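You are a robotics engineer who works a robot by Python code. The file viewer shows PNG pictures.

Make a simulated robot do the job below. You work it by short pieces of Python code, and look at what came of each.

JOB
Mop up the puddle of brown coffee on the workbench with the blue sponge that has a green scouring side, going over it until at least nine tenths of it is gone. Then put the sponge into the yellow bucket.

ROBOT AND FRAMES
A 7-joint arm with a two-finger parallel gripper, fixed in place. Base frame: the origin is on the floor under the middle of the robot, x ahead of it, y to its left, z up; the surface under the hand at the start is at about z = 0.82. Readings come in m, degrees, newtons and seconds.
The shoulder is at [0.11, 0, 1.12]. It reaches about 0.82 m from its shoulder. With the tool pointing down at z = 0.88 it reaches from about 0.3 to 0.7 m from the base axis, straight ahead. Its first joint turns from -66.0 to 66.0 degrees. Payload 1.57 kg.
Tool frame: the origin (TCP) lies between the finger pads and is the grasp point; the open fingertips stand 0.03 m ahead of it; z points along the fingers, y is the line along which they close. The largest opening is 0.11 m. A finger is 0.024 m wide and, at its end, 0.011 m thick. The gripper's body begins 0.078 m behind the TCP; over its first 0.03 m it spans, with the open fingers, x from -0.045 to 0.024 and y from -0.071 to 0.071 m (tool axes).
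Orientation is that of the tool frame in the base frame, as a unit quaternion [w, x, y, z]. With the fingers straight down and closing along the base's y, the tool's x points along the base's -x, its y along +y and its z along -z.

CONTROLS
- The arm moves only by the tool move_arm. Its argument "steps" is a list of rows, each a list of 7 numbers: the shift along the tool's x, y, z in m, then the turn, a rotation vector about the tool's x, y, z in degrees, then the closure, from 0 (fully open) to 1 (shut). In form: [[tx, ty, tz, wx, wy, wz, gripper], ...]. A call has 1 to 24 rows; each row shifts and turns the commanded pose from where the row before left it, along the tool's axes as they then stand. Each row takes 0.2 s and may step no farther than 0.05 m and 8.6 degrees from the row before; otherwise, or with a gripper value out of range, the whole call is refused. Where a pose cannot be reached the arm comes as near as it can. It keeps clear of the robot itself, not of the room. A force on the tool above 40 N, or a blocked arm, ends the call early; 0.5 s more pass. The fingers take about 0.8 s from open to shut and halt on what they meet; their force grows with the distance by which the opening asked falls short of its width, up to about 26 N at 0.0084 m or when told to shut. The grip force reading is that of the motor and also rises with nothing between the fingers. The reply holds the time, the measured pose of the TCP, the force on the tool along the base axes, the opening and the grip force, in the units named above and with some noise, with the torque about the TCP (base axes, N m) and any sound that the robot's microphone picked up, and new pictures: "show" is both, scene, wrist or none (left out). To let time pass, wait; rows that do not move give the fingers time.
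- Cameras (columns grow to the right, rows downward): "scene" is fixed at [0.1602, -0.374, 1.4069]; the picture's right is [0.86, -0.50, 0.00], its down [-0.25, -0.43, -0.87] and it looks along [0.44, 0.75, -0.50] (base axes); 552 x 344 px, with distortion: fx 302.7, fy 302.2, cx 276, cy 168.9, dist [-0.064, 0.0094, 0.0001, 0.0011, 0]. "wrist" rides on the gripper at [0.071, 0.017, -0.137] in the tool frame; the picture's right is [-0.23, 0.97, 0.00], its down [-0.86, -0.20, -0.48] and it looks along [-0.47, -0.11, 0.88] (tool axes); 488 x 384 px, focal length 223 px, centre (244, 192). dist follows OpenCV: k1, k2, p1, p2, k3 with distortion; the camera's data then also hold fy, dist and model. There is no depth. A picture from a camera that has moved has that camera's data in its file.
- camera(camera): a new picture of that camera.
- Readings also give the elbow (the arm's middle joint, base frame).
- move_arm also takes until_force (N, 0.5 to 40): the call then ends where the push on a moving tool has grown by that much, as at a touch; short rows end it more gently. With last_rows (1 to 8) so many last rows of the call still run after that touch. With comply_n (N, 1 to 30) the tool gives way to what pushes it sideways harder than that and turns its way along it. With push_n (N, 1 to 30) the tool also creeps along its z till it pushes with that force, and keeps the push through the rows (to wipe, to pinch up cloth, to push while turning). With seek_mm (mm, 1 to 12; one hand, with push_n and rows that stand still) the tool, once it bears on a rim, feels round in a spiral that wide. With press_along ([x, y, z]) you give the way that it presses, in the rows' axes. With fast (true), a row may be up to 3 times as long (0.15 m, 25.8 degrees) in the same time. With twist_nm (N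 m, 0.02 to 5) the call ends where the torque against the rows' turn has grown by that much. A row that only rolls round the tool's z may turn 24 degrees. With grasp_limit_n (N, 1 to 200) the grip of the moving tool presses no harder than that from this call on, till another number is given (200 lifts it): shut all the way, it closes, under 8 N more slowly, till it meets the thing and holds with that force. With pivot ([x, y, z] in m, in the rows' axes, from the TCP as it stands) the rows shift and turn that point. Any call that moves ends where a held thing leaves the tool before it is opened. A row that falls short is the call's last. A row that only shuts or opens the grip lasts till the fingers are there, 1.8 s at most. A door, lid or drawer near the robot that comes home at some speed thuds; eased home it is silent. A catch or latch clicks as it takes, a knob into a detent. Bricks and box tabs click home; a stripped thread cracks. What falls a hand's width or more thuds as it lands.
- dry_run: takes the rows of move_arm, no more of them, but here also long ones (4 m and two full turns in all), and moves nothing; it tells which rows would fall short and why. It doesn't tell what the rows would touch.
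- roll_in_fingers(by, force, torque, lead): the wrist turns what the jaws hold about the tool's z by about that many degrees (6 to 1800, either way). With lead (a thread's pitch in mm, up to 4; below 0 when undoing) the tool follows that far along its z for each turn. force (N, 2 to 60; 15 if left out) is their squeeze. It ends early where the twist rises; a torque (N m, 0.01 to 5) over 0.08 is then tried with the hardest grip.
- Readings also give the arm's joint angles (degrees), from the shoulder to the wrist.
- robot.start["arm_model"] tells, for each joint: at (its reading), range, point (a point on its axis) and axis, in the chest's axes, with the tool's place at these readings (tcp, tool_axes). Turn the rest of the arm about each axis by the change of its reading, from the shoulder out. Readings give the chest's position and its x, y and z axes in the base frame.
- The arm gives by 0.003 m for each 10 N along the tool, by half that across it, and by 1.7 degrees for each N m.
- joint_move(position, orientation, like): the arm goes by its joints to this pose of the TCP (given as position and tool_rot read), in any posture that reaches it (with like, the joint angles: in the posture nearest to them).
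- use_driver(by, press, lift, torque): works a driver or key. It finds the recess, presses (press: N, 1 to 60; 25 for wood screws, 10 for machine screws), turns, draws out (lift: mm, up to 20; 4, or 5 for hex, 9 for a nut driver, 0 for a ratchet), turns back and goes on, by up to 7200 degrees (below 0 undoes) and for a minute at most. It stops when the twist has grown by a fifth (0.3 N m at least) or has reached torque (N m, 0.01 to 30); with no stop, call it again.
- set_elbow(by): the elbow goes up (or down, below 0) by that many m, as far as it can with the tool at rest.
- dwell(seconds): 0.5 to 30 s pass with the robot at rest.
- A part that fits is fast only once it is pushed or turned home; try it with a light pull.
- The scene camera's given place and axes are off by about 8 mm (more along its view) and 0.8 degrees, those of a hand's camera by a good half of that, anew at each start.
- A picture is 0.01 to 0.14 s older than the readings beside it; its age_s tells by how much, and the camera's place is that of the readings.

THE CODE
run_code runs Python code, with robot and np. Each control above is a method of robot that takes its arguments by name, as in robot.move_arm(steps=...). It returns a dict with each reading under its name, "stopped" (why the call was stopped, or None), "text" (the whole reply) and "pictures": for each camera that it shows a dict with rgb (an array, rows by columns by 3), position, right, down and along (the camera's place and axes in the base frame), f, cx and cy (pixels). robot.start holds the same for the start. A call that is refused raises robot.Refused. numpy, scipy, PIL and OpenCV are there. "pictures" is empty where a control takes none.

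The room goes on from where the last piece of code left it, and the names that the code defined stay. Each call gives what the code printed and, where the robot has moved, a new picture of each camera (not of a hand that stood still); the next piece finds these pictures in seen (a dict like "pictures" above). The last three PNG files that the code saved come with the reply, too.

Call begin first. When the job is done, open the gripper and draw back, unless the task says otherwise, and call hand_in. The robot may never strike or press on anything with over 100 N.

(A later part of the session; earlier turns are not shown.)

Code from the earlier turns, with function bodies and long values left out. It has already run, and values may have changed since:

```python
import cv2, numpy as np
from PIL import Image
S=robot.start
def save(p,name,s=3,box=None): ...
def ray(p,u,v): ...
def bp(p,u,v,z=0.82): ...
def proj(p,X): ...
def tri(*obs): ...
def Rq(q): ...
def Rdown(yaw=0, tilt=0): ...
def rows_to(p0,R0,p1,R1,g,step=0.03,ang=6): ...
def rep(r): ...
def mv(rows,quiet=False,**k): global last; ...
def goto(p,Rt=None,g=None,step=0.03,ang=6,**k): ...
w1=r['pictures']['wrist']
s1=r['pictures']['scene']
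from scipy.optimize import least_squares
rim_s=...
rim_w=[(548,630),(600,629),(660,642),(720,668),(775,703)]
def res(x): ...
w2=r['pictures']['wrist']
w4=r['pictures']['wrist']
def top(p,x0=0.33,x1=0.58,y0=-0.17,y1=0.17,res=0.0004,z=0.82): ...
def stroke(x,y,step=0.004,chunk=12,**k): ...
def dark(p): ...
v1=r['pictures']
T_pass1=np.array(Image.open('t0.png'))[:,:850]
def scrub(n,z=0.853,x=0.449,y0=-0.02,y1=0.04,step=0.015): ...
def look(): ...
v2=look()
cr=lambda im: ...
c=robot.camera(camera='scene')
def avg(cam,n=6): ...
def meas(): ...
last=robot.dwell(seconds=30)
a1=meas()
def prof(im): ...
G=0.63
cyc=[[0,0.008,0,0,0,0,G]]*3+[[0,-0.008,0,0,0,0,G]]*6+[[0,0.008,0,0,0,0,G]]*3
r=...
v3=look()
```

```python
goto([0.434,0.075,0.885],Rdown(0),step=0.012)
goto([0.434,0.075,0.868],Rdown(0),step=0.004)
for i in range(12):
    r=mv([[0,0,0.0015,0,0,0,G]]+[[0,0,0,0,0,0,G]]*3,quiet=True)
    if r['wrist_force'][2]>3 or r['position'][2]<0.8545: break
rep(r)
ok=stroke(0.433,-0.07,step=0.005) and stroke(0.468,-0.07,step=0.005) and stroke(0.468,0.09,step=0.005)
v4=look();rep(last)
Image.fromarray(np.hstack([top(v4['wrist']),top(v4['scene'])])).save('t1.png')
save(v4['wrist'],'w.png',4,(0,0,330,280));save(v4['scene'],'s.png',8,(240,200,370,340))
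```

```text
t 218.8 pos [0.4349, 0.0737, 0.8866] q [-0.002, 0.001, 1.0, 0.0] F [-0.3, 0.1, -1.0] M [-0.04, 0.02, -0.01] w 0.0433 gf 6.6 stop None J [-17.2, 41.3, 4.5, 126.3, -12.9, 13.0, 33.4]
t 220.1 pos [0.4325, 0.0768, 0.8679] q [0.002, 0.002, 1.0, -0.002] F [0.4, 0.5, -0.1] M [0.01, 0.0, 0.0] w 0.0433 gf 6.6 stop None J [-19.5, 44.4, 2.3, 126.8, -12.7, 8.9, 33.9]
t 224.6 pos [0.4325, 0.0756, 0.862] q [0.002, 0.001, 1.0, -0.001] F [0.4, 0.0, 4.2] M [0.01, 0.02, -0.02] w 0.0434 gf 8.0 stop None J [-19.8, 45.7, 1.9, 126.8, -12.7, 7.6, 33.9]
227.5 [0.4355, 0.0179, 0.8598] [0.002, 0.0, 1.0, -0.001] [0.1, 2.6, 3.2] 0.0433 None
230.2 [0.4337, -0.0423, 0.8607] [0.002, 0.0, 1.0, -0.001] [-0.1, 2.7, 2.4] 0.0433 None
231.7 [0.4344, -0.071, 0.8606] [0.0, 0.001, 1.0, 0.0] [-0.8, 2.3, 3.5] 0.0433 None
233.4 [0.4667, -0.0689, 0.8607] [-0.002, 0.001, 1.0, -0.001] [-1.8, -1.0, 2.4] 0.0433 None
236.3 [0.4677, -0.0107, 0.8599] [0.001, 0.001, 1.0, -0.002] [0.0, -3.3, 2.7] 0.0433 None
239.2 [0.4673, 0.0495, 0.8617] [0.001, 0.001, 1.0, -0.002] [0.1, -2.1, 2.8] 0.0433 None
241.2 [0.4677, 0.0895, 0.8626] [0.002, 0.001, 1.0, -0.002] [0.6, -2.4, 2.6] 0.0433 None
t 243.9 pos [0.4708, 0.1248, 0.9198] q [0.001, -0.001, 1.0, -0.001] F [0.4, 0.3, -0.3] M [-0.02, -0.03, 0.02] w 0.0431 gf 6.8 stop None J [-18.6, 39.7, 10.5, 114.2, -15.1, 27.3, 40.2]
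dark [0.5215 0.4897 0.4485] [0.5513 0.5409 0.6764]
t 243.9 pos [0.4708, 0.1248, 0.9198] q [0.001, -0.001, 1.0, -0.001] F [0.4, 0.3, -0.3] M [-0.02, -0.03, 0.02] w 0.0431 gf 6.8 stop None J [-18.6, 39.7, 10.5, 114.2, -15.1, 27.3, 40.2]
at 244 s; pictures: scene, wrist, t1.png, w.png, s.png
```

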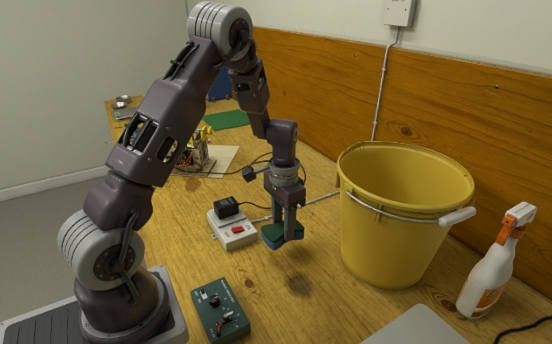

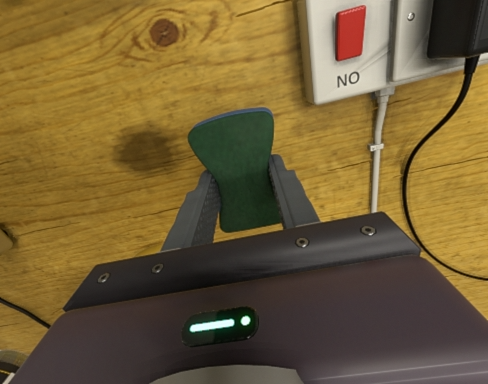

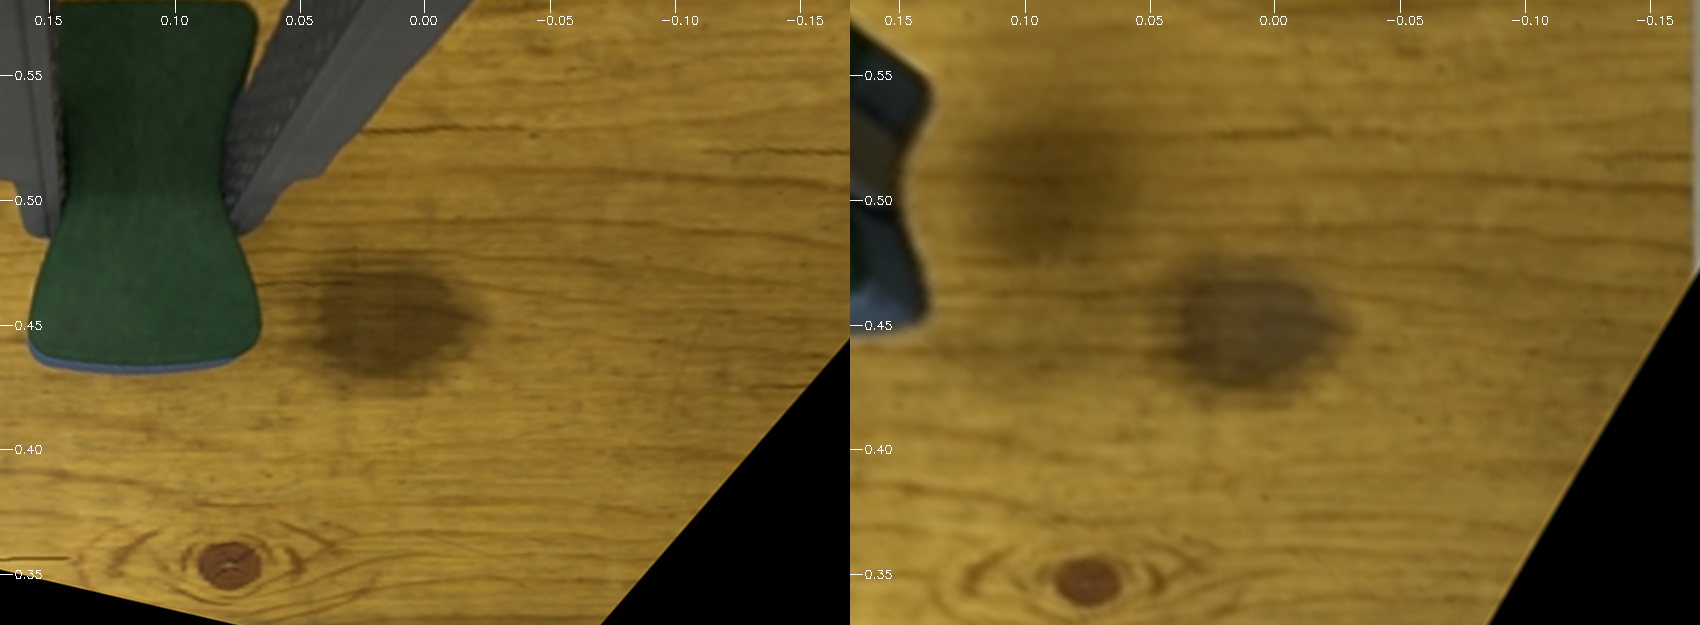

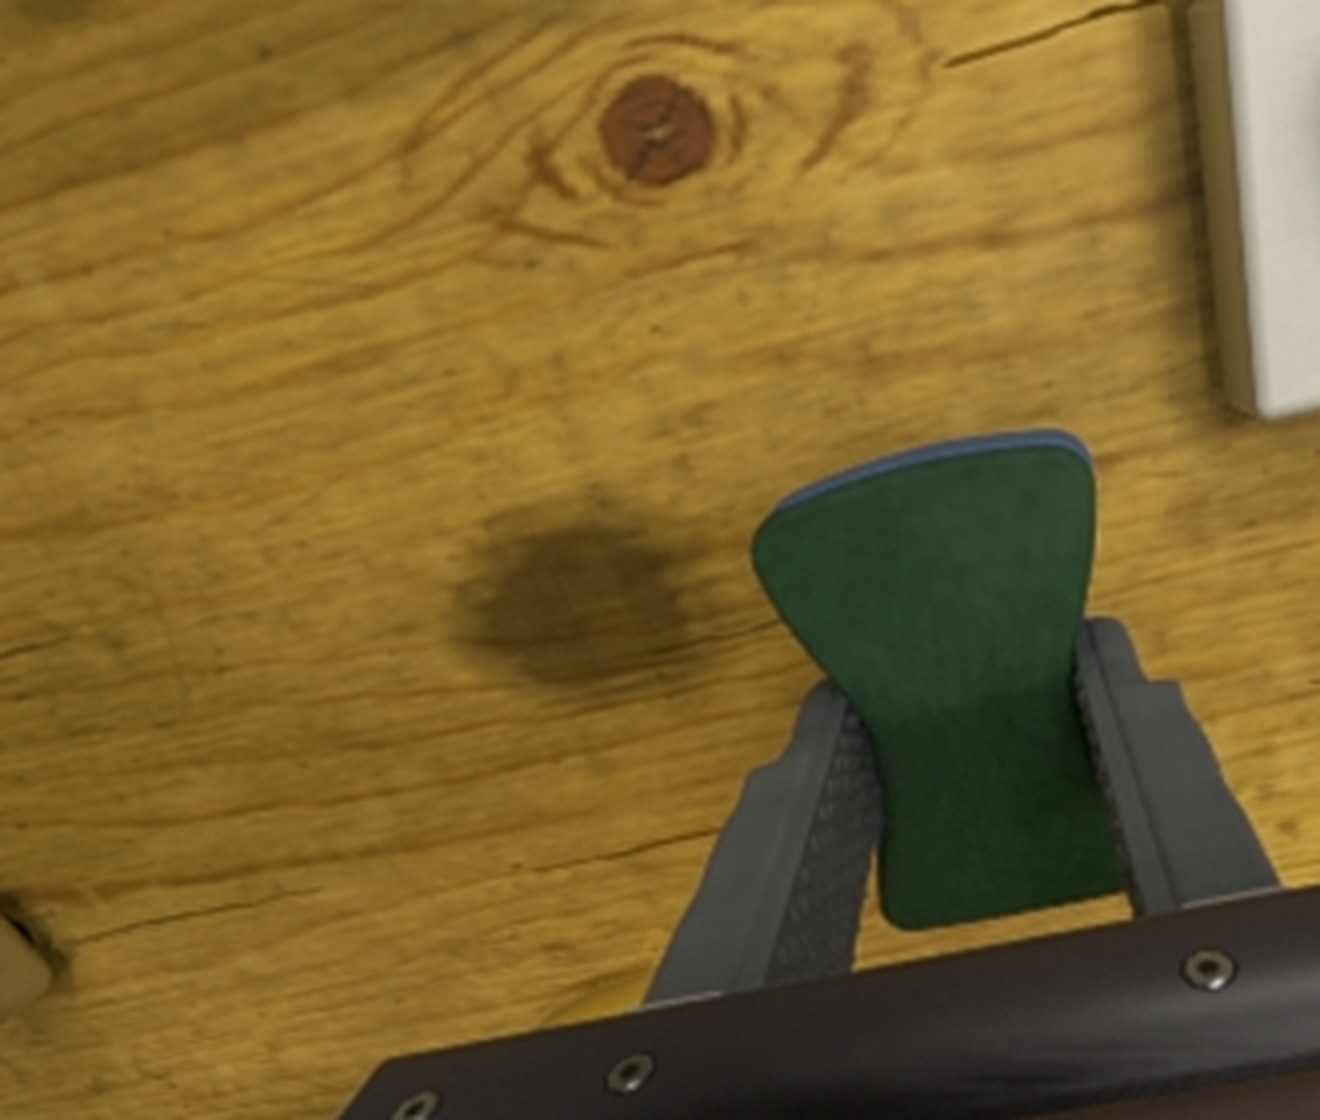

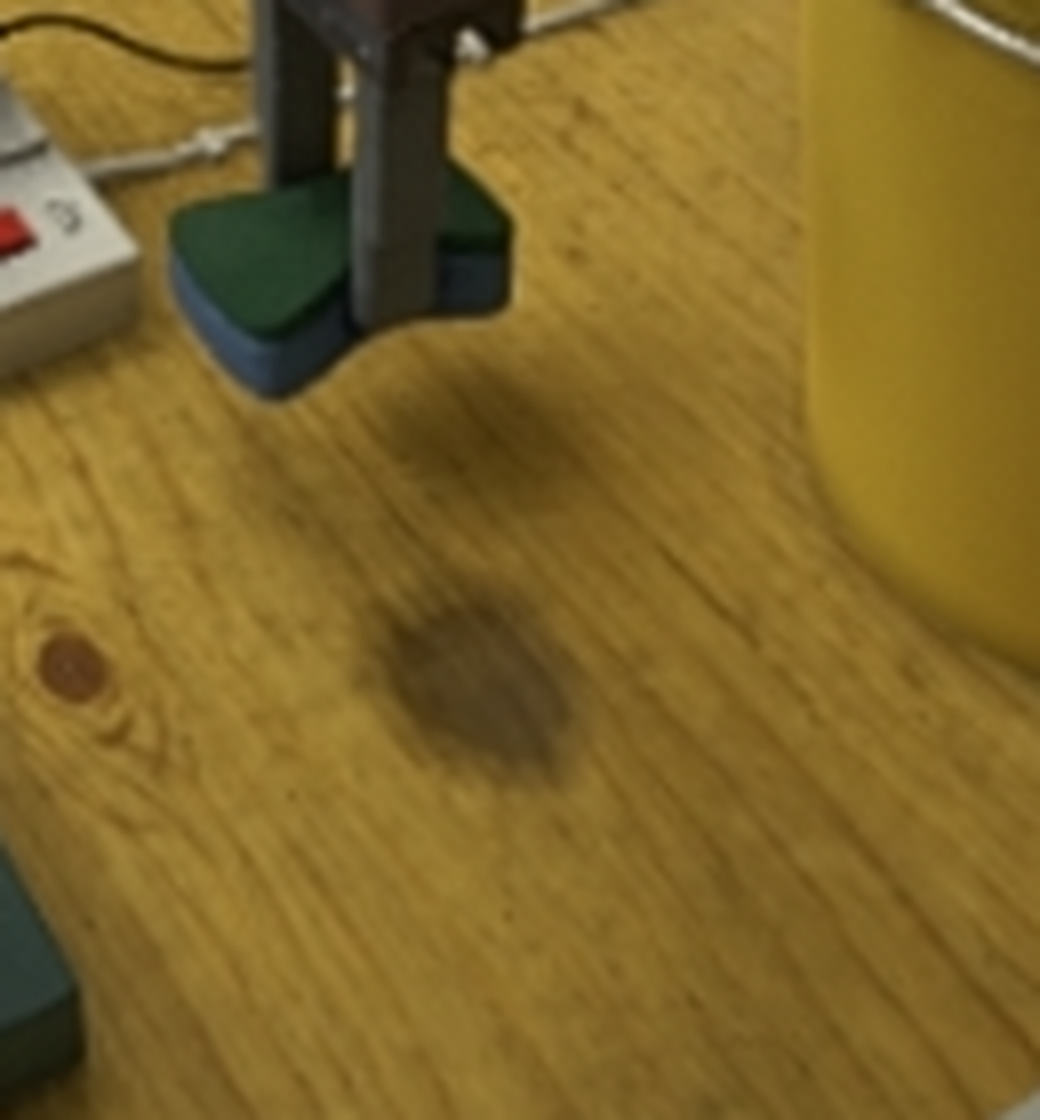

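```python
goto([0.47,0.11,1.19],Rdown(0),step=0.025)
r=goto([0.56,0.0,1.19],Rdown(0),step=0.02,show='both')
b1=r['pictures']
p0=last['position'];R0=Rq(last['tool_rot'])
for tgt,t in (([0.66,-0.02,1.15],0),([0.685,-0.02,1.15],10),([0.685,-0.02,1.05],0),([0.685,-0.02,0.9],0)):
    print(tgt,t,robot.dry_run(steps=rows_to(p0,R0,tgt,Rdown(0,t),G,0.05))['text'])
print(Rdown(0,10).apply([0,0,1]))
save(b1['wrist'],'w.png');save(b1['scene'],'s.png')
```

```text
t 246.7 pos [0.4667, 0.1076, 1.19] q [0.001, -0.001, 1.0, 0.0] F [0.3, -0.9, -0.5] M [-0.01, 0.0, 0.01] w 0.0431 gf 6.6 stop None J [-10.9, 17.2, 18.7, 81.7, -5.7, 81.9, 29.6]
t 248.7 pos [0.5628, 0.0017, 1.1898] q [0.0, 0.0, 1.0, 0.0] F [0.0, -0.7, -1.2] M [-0.01, 0.04, 0.01] w 0.0431 gf 7.1 stop None J [1.8, 33.3, 16.6, 54.9, -9.0, 93.0, 11.7]
[0.66, -0.02, 1.15] 0 would fall short: row 3 (row 3: the arm is stretched; short by 0.036 m and 0.0 degrees; no clear posture reaches the last pose from here; it does with the tool turned by [21.0, -21.0, 0.0] degrees about the base axes)
[0.685, -0.02, 1.15] 10 would fall short: row 3 (row 3: the arm is stretched; short by 0.018 m and 1.0 degrees; no clear posture reaches the last pose from here; it does with the tool turned by [0.0, -15.0, 0.0] degrees about the base axes)
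[0.685, -0.02, 1.05] 0 would fall short: row 4 (row 4: the arm is stretched; short by 0.022 m and 0.0 degrees; no clear posture reaches the last pose from here; it does with the tool turned by [0.0, -15.0, 0.0] degrees about the base axes)
[0.685, -0.02, 0.9] 0 every row is in reach
[ 0.1736  0.     -0.9848]
at 249 s; pictures: scene, wrist, w.png, s.png
```

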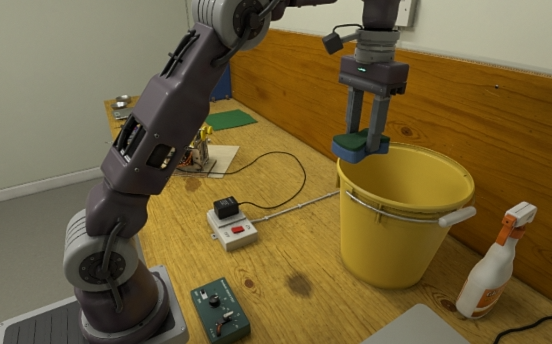

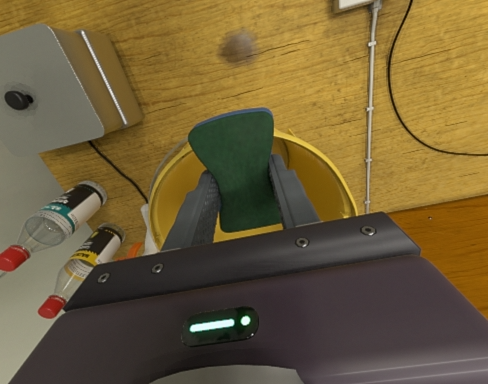

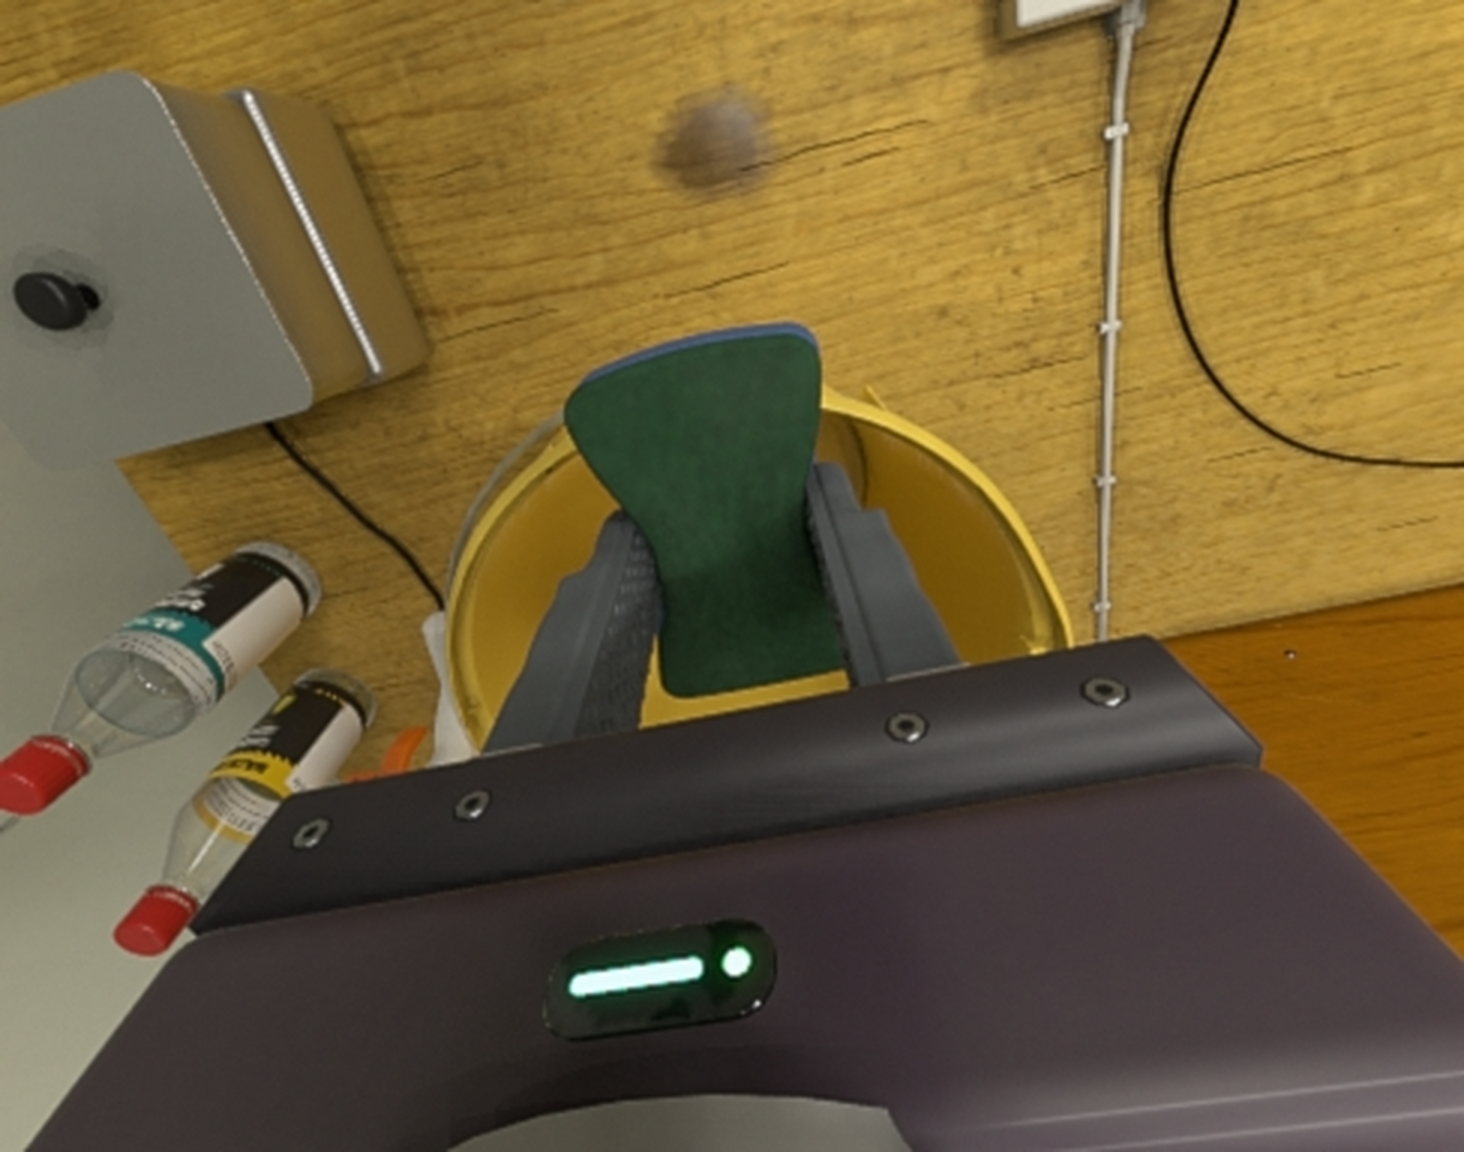

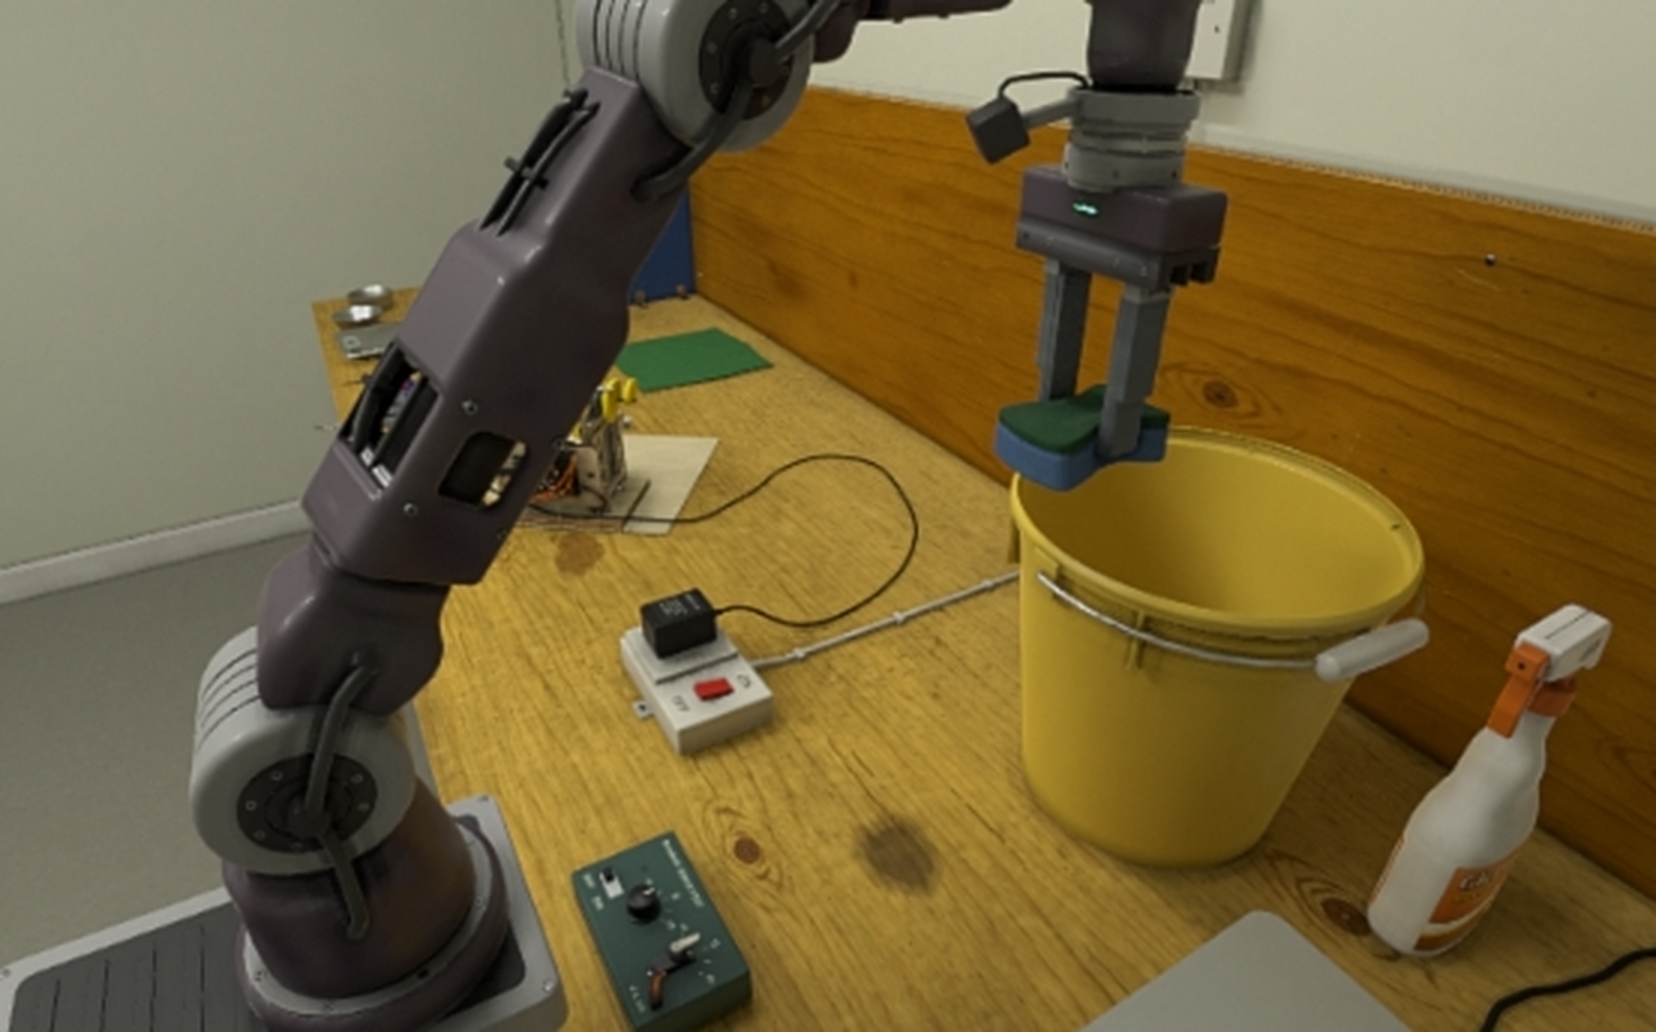

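```python
wb=b1['wrist']
rim_b=[(825,391),(880,409),(950,448),(1010,510),(1055,585),(1073,640),(560,440),(500,495),(460,560),(445,630),(455,710)]
def res(x):
    o=[]
    for p,L in ((s1,rim_s),(w1,rim_w),(wb,rim_b)):
        for u,v in L: o.append(np.linalg.norm(bp(p,u/3,v/3,x[2])[:2]-x[:2])-x[3])
    return o
f=least_squares(res,[0.7,0,1.05,0.13]);print(f.x,np.array(f.fun))
BX,BY,BZ,BR=f.x
am=S['arm_model'];print([np.linalg.norm(np.array(am['point'][i])-np.array(am['point'][j])) for i,j in ((1,3),(3,5))])
L1=0.3374;L2=np.linalg.norm(np.array(am['point'][3])-np.array(am['point'][5]))
def plan(x,z,t):
    a=np.radians(t);d=np.array([np.sin(a),-np.cos(a)]);tx=np.array([-np.cos(a),-np.sin(a)])
    T=np.array([x,z]);W=T-0.237*d;Sh=np.array([0.109,1.119]);D=np.linalg.norm(W-Sh)
    if D>L1+L2: return 'out',D
    ang=np.arctan2(*(W-Sh)[::-1])+np.arccos((L1**2+D**2-L2**2)/(2*L1*D));E=Sh+L1*np.array([np.cos(ang),np.sin(ang)])
    rim=np.array([BX-BR+0.005,BZ]);u=(W-E)/L2;s=np.clip((rim-E)@u,0,L2)
    cam=T+0.078*tx-0.145*d
    return dict(D=round(D,3),E=E,W=W,fore=round(np.linalg.norm(E+s*u-rim),3),cam=cam,camrim=round(np.linalg.norm(cam-rim),3))
for w in [(0.62,1.17,12),(0.66,1.15,18),(0.68,1.08,14),(0.69,1.02,9),(0.69,0.97,5),(0.69,0.93,3),(0.685,0.90,0),(0.685,0.87,0),(0.69,0.87,3)]: print(w,plan(*w))
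```

```text
[ 0.6868 -0.0189  1.0795  0.1411] [-0.0023  0.0013  0.0068 -0.0028 -0.0075  0.0003  0.0043  0.0013  0.004
 -0.0004 -0.0071 -0.0033  0.0012  0.0018  0.0003 -0.0011  0.001   0.0018
  0.0005 -0.0009 -0.003  -0.0007  0.0039  0.002   0.0008  0.0001 -0.0011
 -0.0014]
[np.float64(0.3374486183109956), np.float64(0.24951178328888596)]
(0.62, 1.17, 12) {'D': np.float64(0.541), 'E': array([0.3221, 1.3806]), 'W': array([0.5707, 1.4018]), 'fore': np.float64(0.319), 'cam': array([0.5136, 1.2956]), 'camrim': np.float64(0.219)}
(0.66, 1.15, 18) {'D': np.float64(0.542), 'E': array([0.3374, 1.3674]), 'W': array([0.5868, 1.3754]), 'fore': np.float64(0.295), 'cam': array([0.541 , 1.2638]), 'camrim': np.float64(0.185)}
(0.68, 1.08, 14) {'D': np.float64(0.548), 'E': array([0.3738, 1.3281]), 'W': array([0.6227, 1.31  ]), 'fore': np.float64(0.235), 'cam': array([0.5692, 1.2018]), 'camrim': np.float64(0.124)}
(0.69, 1.02, 9) {'D': np.float64(0.56), 'E': array([0.4049, 1.2811]), 'W': array([0.6529, 1.2541]), 'fore': np.float64(0.185), 'cam': array([0.5903, 1.151 ]), 'camrim': np.float64(0.082)}
(0.69, 0.97, 5) {'D': np.float64(0.567), 'E': array([0.4226, 1.2434]), 'W': array([0.6693, 1.2061]), 'fore': np.float64(0.143), 'cam': array([0.5997, 1.1077]), 'camrim': np.float64(0.056)}
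(0.69, 0.93, 3) {'D': np.float64(0.571), 'E': array([0.4327, 1.2143]), 'W': array([0.6776, 1.1667]), 'fore': np.float64(0.11), 'cam': array([0.6045, 1.0707]), 'camrim': np.float64(0.055)}
(0.685, 0.9, 0) {'D': np.float64(0.576), 'E': array([0.44  , 1.1843]), 'W': array([0.685, 1.137]), 'fore': np.float64(0.082), 'cam': array([0.607, 1.045]), 'camrim': np.float64(0.066)}
(0.685, 0.87, 0) {'D': np.float64(0.576), 'E': array([0.4429, 1.1674]), 'W': array([0.685, 1.107]), 'fore': np.float64(0.059), 'cam': array([0.607, 1.015]), 'camrim': np.float64(0.086)}
(0.69, 0.87, 3) {'D': np.float64(0.569), 'E': array([0.4402, 1.1834]), 'W': array([0.6776, 1.1067]), 'fore': np.float64(0.065), 'cam': array([0.6045, 1.0107]), 'camrim': np.float64(0.087)}
at 249 s; pictures: none, as the robot has not moved
```

```python
def wp(x,z,t,**k):
    Rt=Rdown(-2,t);p=[x,-0.019,z]
    d=robot.dry_run(steps=rows_to(last['position'],Rq(last['tool_rot']),p,Rt,G,0.03))['text']
    if 'every row' not in d: print(d);raise RuntimeError
    r=goto(p,Rt,**{'step':0.012,'ang':3,**k})
    if r['stopped']: raise RuntimeError
    return r
wp(0.62,1.17,12);wp(0.66,1.15,18);wp(0.68,1.08,14)
r=wp(0.69,1.02,10,show='both');print(r['elbow'])
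save(r['pictures']['wrist'],'w.png',2.5);save(r['pictures']['scene'],'s.png')
```

```text
t 250.3 pos [0.6205, -0.02, 1.1688] q [0.101, 0.018, 0.995, -0.002] F [-0.1, -0.8, -0.9] M [0.06, -0.01, 0.01] w 0.0431 gf 6.9 stop None J [3.3, 34.9, 14.3, 57.8, -10.4, 76.7, 11.1]
t 251.6 pos [0.6586, -0.0174, 1.1512] q [0.157, 0.017, 0.987, -0.002] F [0.8, -0.1, -0.8] M [0.03, 0.0, -0.01] w 0.0431 gf 6.5 stop None J [2.6, 37.7, 13.2, 58.5, -11.5, 66.8, 11.6]
t 253.4 pos [0.6822, -0.0191, 1.0815] q [0.125, 0.017, 0.992, -0.001] F [-0.9, -0.4, 0.0] M [-0.04, 0.0, 0.0] w 0.0431 gf 7.5 stop None J [2.2, 46.7, 12.9, 55.7, -12.3, 64.3, 11.5]
t 255.0 pos [0.6884, -0.0211, 1.019] q [0.087, 0.018, 0.996, -0.004] F [-0.6, -0.1, -0.9] M [-0.02, 0.01, 0.01] w 0.0431 gf 6.7 stop None J [1.9, 55.2, 13.0, 51.5, -13.2, 64.5, 11.4]
[0.4008, -0.0029, 1.2909]
at 255 s; pictures: scene, wrist, w.png, s.png
```

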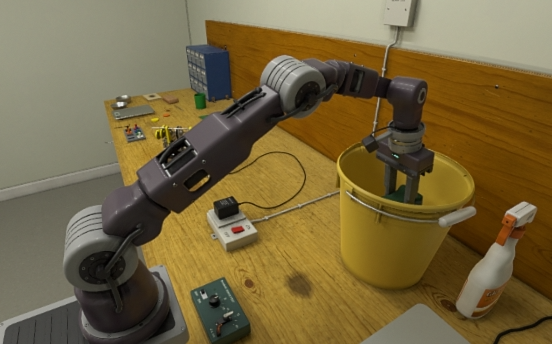

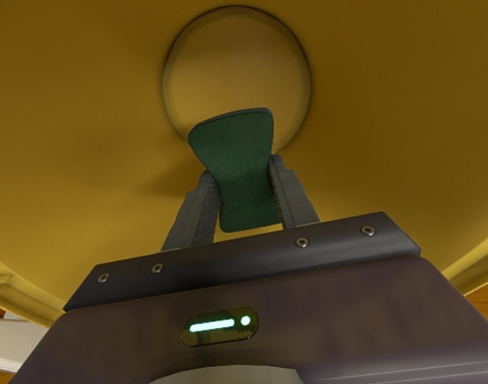

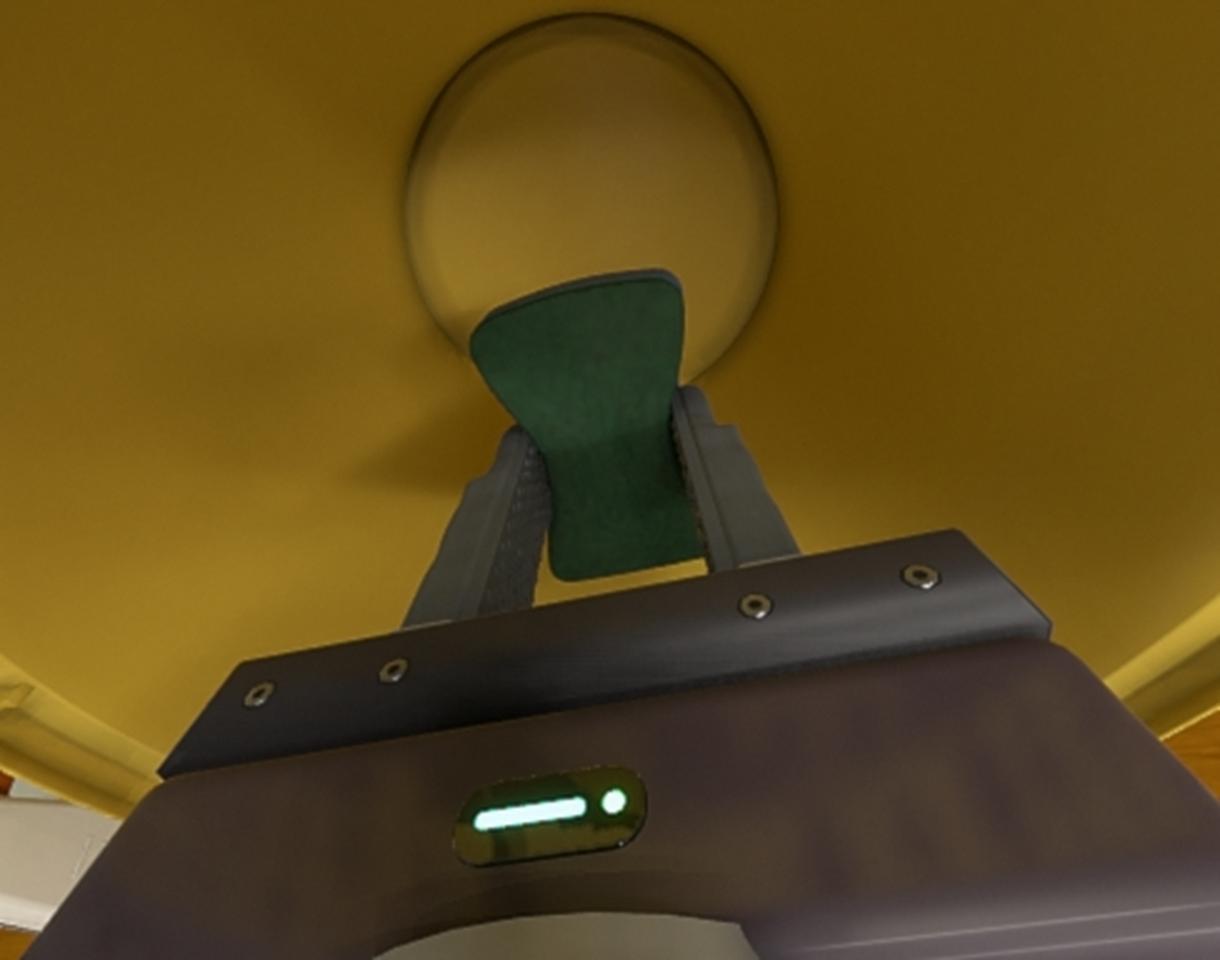

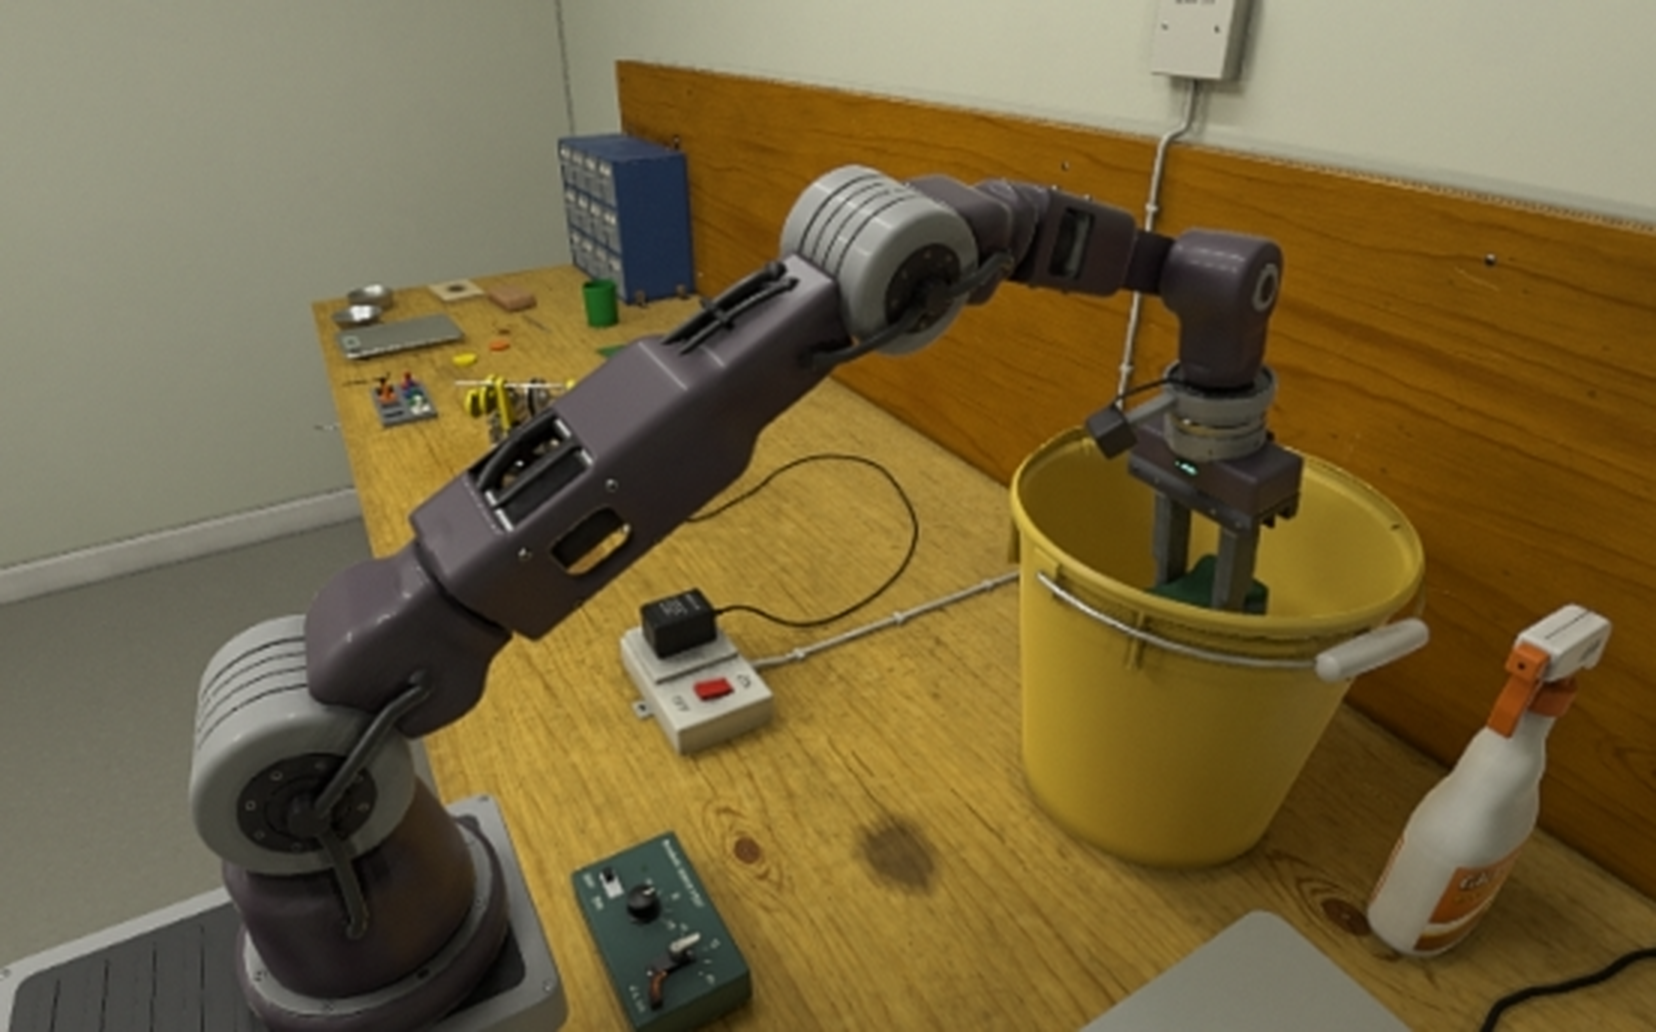

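```python
wp(0.69,0.97,6,step=0.008)
r=wp(0.69,0.91,4,step=0.005,until_force=5,show='both');print(r['elbow'])
save(r['pictures']['wrist'],'w.png',2.5);save(r['pictures']['scene'],'s.png',6,(260,80,500,300))
```

```text
t 256.8 pos [0.6918, -0.0167, 0.9711] q [0.054, 0.018, 0.998, -0.001] F [-0.3, 0.5, 0.1] M [0.01, -0.01, 0.03] w 0.0431 gf 7.2 stop None J [1.5, 62.3, 13.7, 46.4, -13.9, 66.3, 11.3]
t 259.7 pos [0.6895, -0.0206, 0.9092] q [0.033, 0.015, 0.999, 0.0] F [0.8, 0.2, 0.9] M [0.02, -0.03, 0.0] w 0.0431 gf 6.7 stop None J [1.8, 68.9, 13.4, 45.6, -14.2, 62.9, 10.6]
[0.4354, -0.0059, 1.2182]
at 260 s; pictures: scene, wrist, w.png, s.png
```

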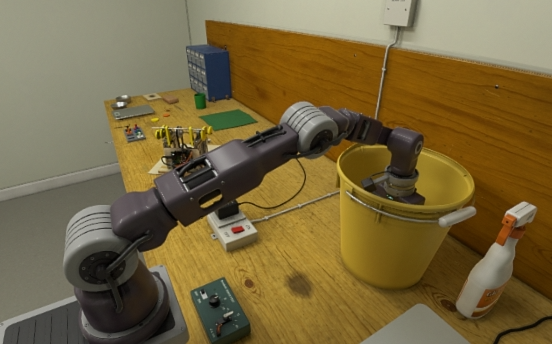

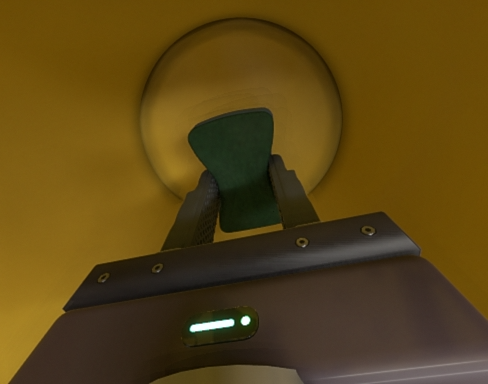

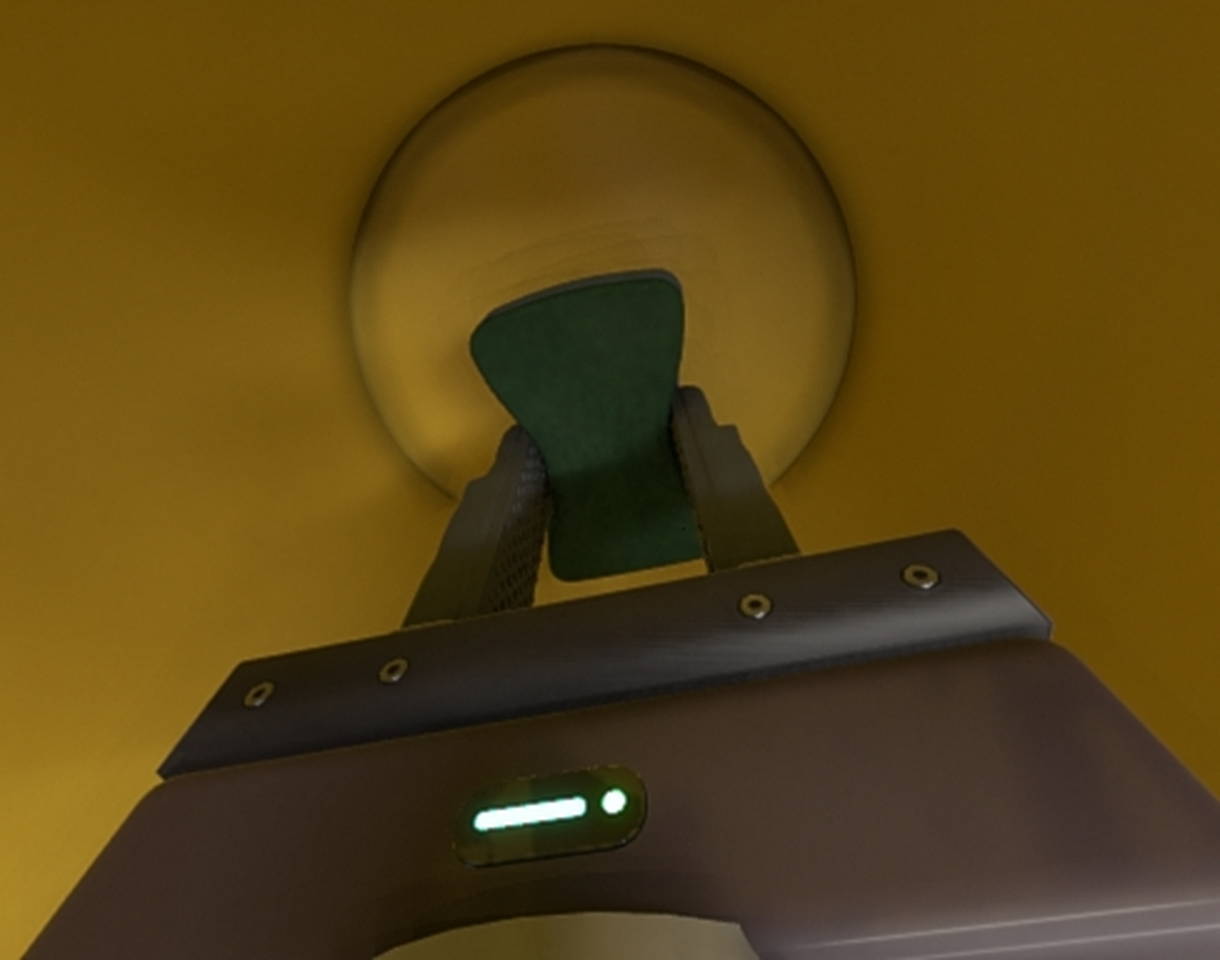

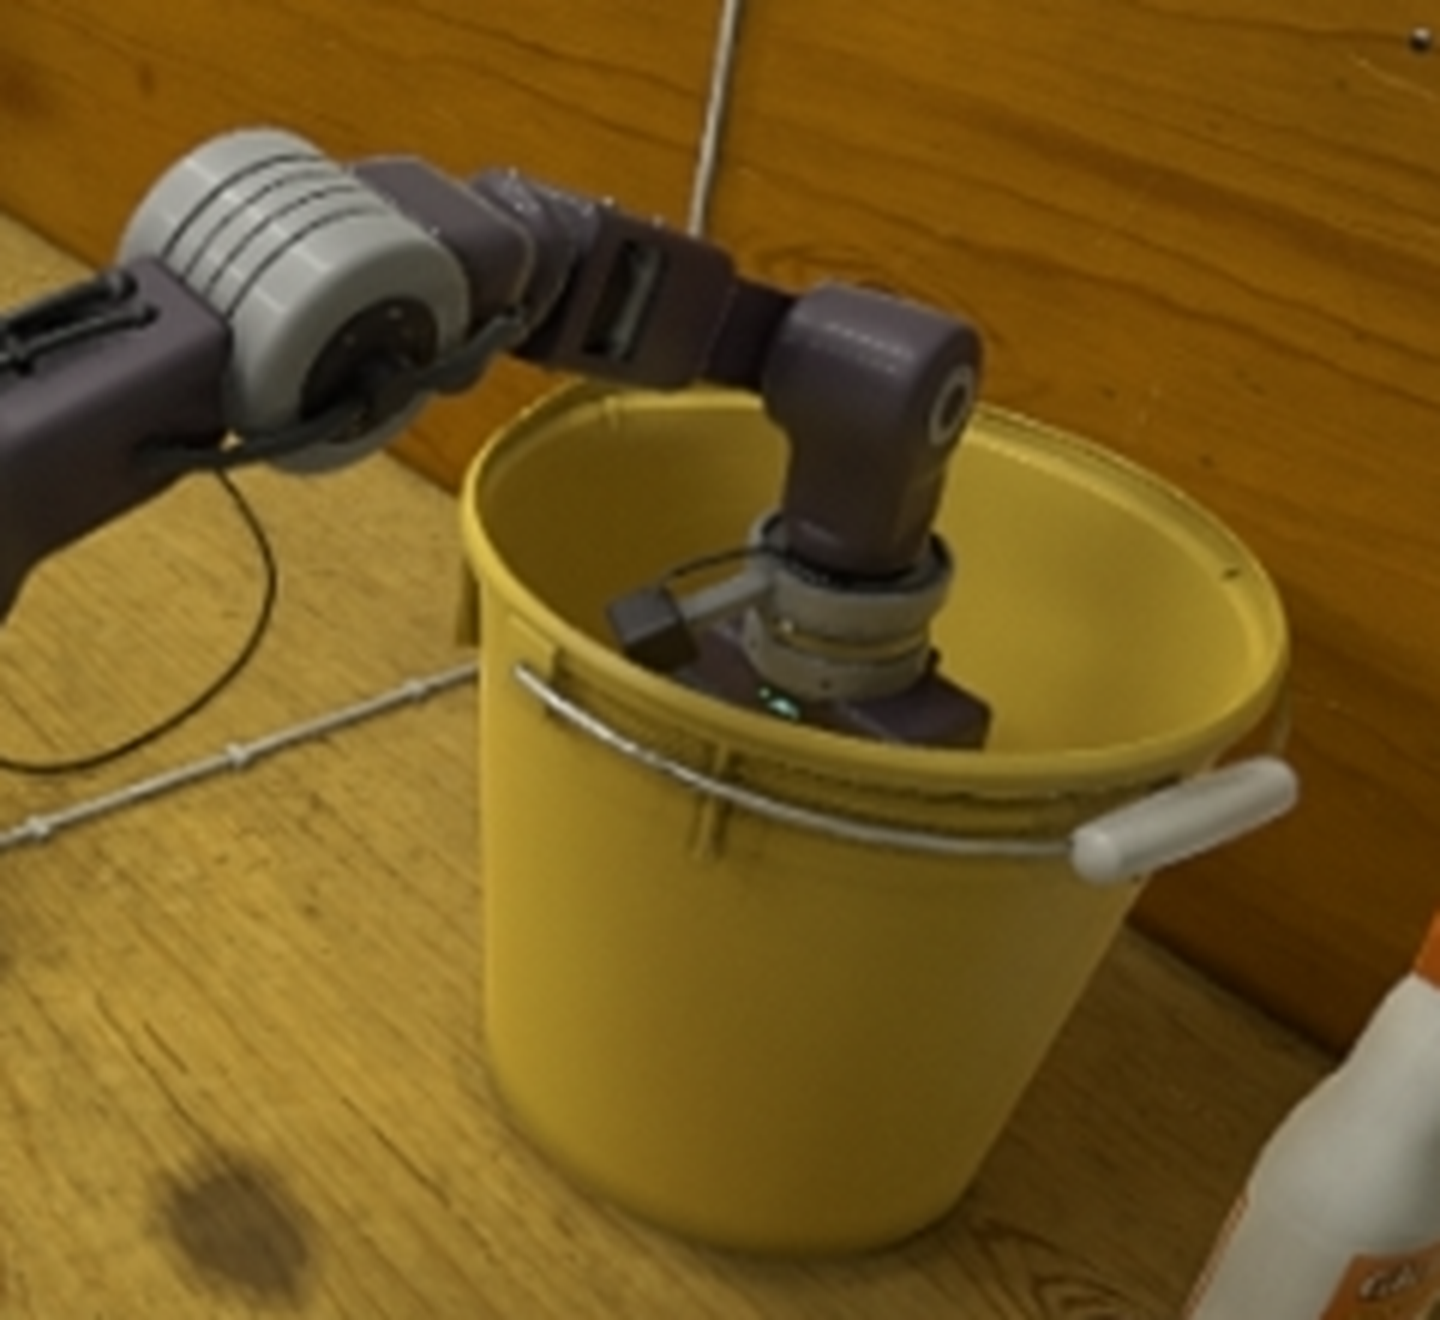

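```python
r=goto([0.69,-0.019,0.872],Rdown(-2,3.5),step=0.003,until_force=3)
print(r['elbow'])
for g in (0.55,0.47,0.38,0.25):
    G=g;r=mv([[0,0,0,0,0,0,G]]*2,quiet=True);print(r['grip_width'],r['wrist_force'],[l for l in r['text'].split('\n') if 'sound' in l])
r=mv([[0,0,0,0,0,0,G]]*2,show='both')
```

```text
t 262.7 pos [0.6888, -0.0187, 0.87] q [0.033, 0.015, 0.999, 0.0] F [0.3, -0.5, 1.2] M [-0.01, 0.01, -0.01] w 0.0431 gf 7.1 stop None J [1.4, 72.6, 12.7, 46.0, -14.4, 58.8, 11.0]
[0.4377, -0.0015, 1.194]
0.0511 [1.0, 0.3, -0.2] []
0.059 [-0.9, 0.4, 0.2] []
0.068 [0.3, -0.4, -0.3] []
0.0821 [-0.7, 0.0, 0.0] []
t 267.0 pos [0.689, -0.0189, 0.8698] q [0.028, 0.015, 0.999, 0.002] F [-0.1, -0.9, 0.1] M [-0.04, 0.04, -0.01] w 0.0821 gf 0.0 stop None J [1.5, 73.2, 13.2, 44.5, -14.5, 60.1, 10.7]
at 267 s; pictures: scene, wrist
```

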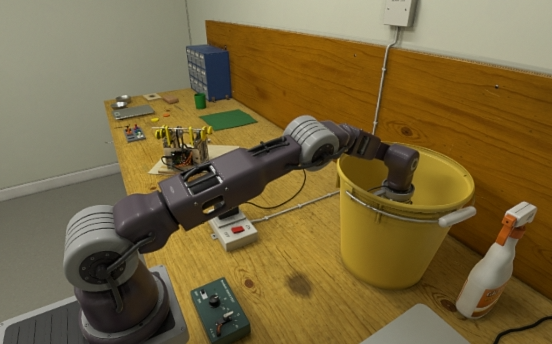

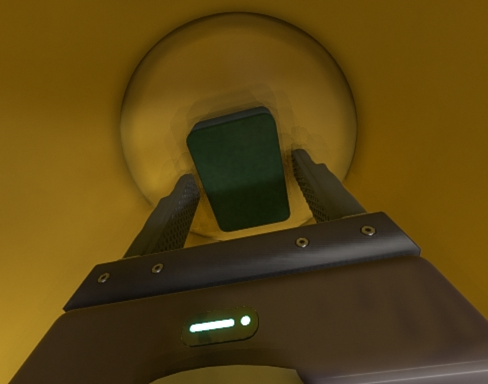

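```python
wp(0.69,0.91,4,step=0.008);wp(0.69,0.97,6,step=0.01);wp(0.69,1.02,10);wp(0.68,1.08,14)
r=wp(0.66,1.15,18,show='both');save(r['pictures']['wrist'],'w0.png',2)
wp(0.62,1.18,12)
G=0.0
goto([0.42,0.02,1.22],Rdown(0),step=0.02)
r=mv([[0,0,0,0,0,0,G]]*2,show='both')
save(r['pictures']['wrist'],'w.png');save(r['pictures']['scene'],'s.png')
```

```text
t 268.6 pos [0.6903, -0.0173, 0.911] q [0.038, 0.02, 0.999, -0.001] F [0.7, -0.9, -0.3] M [0.04, -0.05, 0.03] w 0.0821 gf 0.1 stop None J [1.2, 68.5, 12.8, 45.8, -14.1, 62.7, 11.5]
t 270.3 pos [0.6912, -0.0196, 0.9698] q [0.049, 0.018, 0.999, -0.003] F [0.0, 0.1, -0.2] M [-0.06, -0.02, 0.04] w 0.0821 gf 0.0 stop None J [1.4, 62.7, 13.2, 45.3, -13.7, 67.4, 10.8]
t 271.8 pos [0.6885, -0.0179, 1.0208] q [0.088, 0.017, 0.996, -0.003] F [0.0, 0.8, -0.5] M [0.0, -0.01, 0.01] w 0.0821 gf 0.1 stop None J [1.3, 54.6, 12.0, 52.0, -12.4, 64.3, 11.2]
t 273.2 pos [0.6793, -0.0194, 1.0796] q [0.123, 0.017, 0.992, -0.002] F [-0.4, 0.2, -0.4] M [0.01, -0.02, 0.0] w 0.0821 gf 0.2 stop None J [2.9, 46.4, 14.1, 57.0, -13.3, 63.8, 12.0]
t 274.9 pos [0.6602, -0.0194, 1.1516] q [0.156, 0.017, 0.988, 0.0] F [0.7, -0.1, -0.1] M [-0.01, -0.02, 0.01] w 0.0821 gf 0.1 stop None J [3.3, 38.0, 14.3, 58.0, -12.1, 67.3, 11.6]
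t 276.3 pos [0.6189, -0.0211, 1.1792] q [0.106, 0.018, 0.994, -0.004] F [-0.8, -0.6, -1.2] M [-0.03, 0.0, 0.01] w 0.0821 gf 0.1 stop None J [3.4, 34.5, 15.0, 56.4, -11.1, 78.0, 11.3]
t 279.0 pos [0.4218, 0.0198, 1.2198] q [0.0, -0.001, 1.0, 0.001] F [0.9, 0.3, 0.2] M [0.02, 0.03, 0.04] w 0.1097 gf 0.0 stop None J [1.4, 6.2, 15.4, 89.0, -1.6, 84.9, 13.9]
t 279.5 pos [0.4222, 0.0197, 1.2196] q [0.0, -0.001, 1.0, 0.001] F [-0.6, 0.4, 0.5] M [0.0, -0.02, 0.04] w 0.1097 gf 0.1 stop None J [1.4, 6.4, 15.4, 88.9, -1.6, 85.0, 13.9]
at 280 s; pictures: scene, wrist, w0.png, w.png, s.png
```

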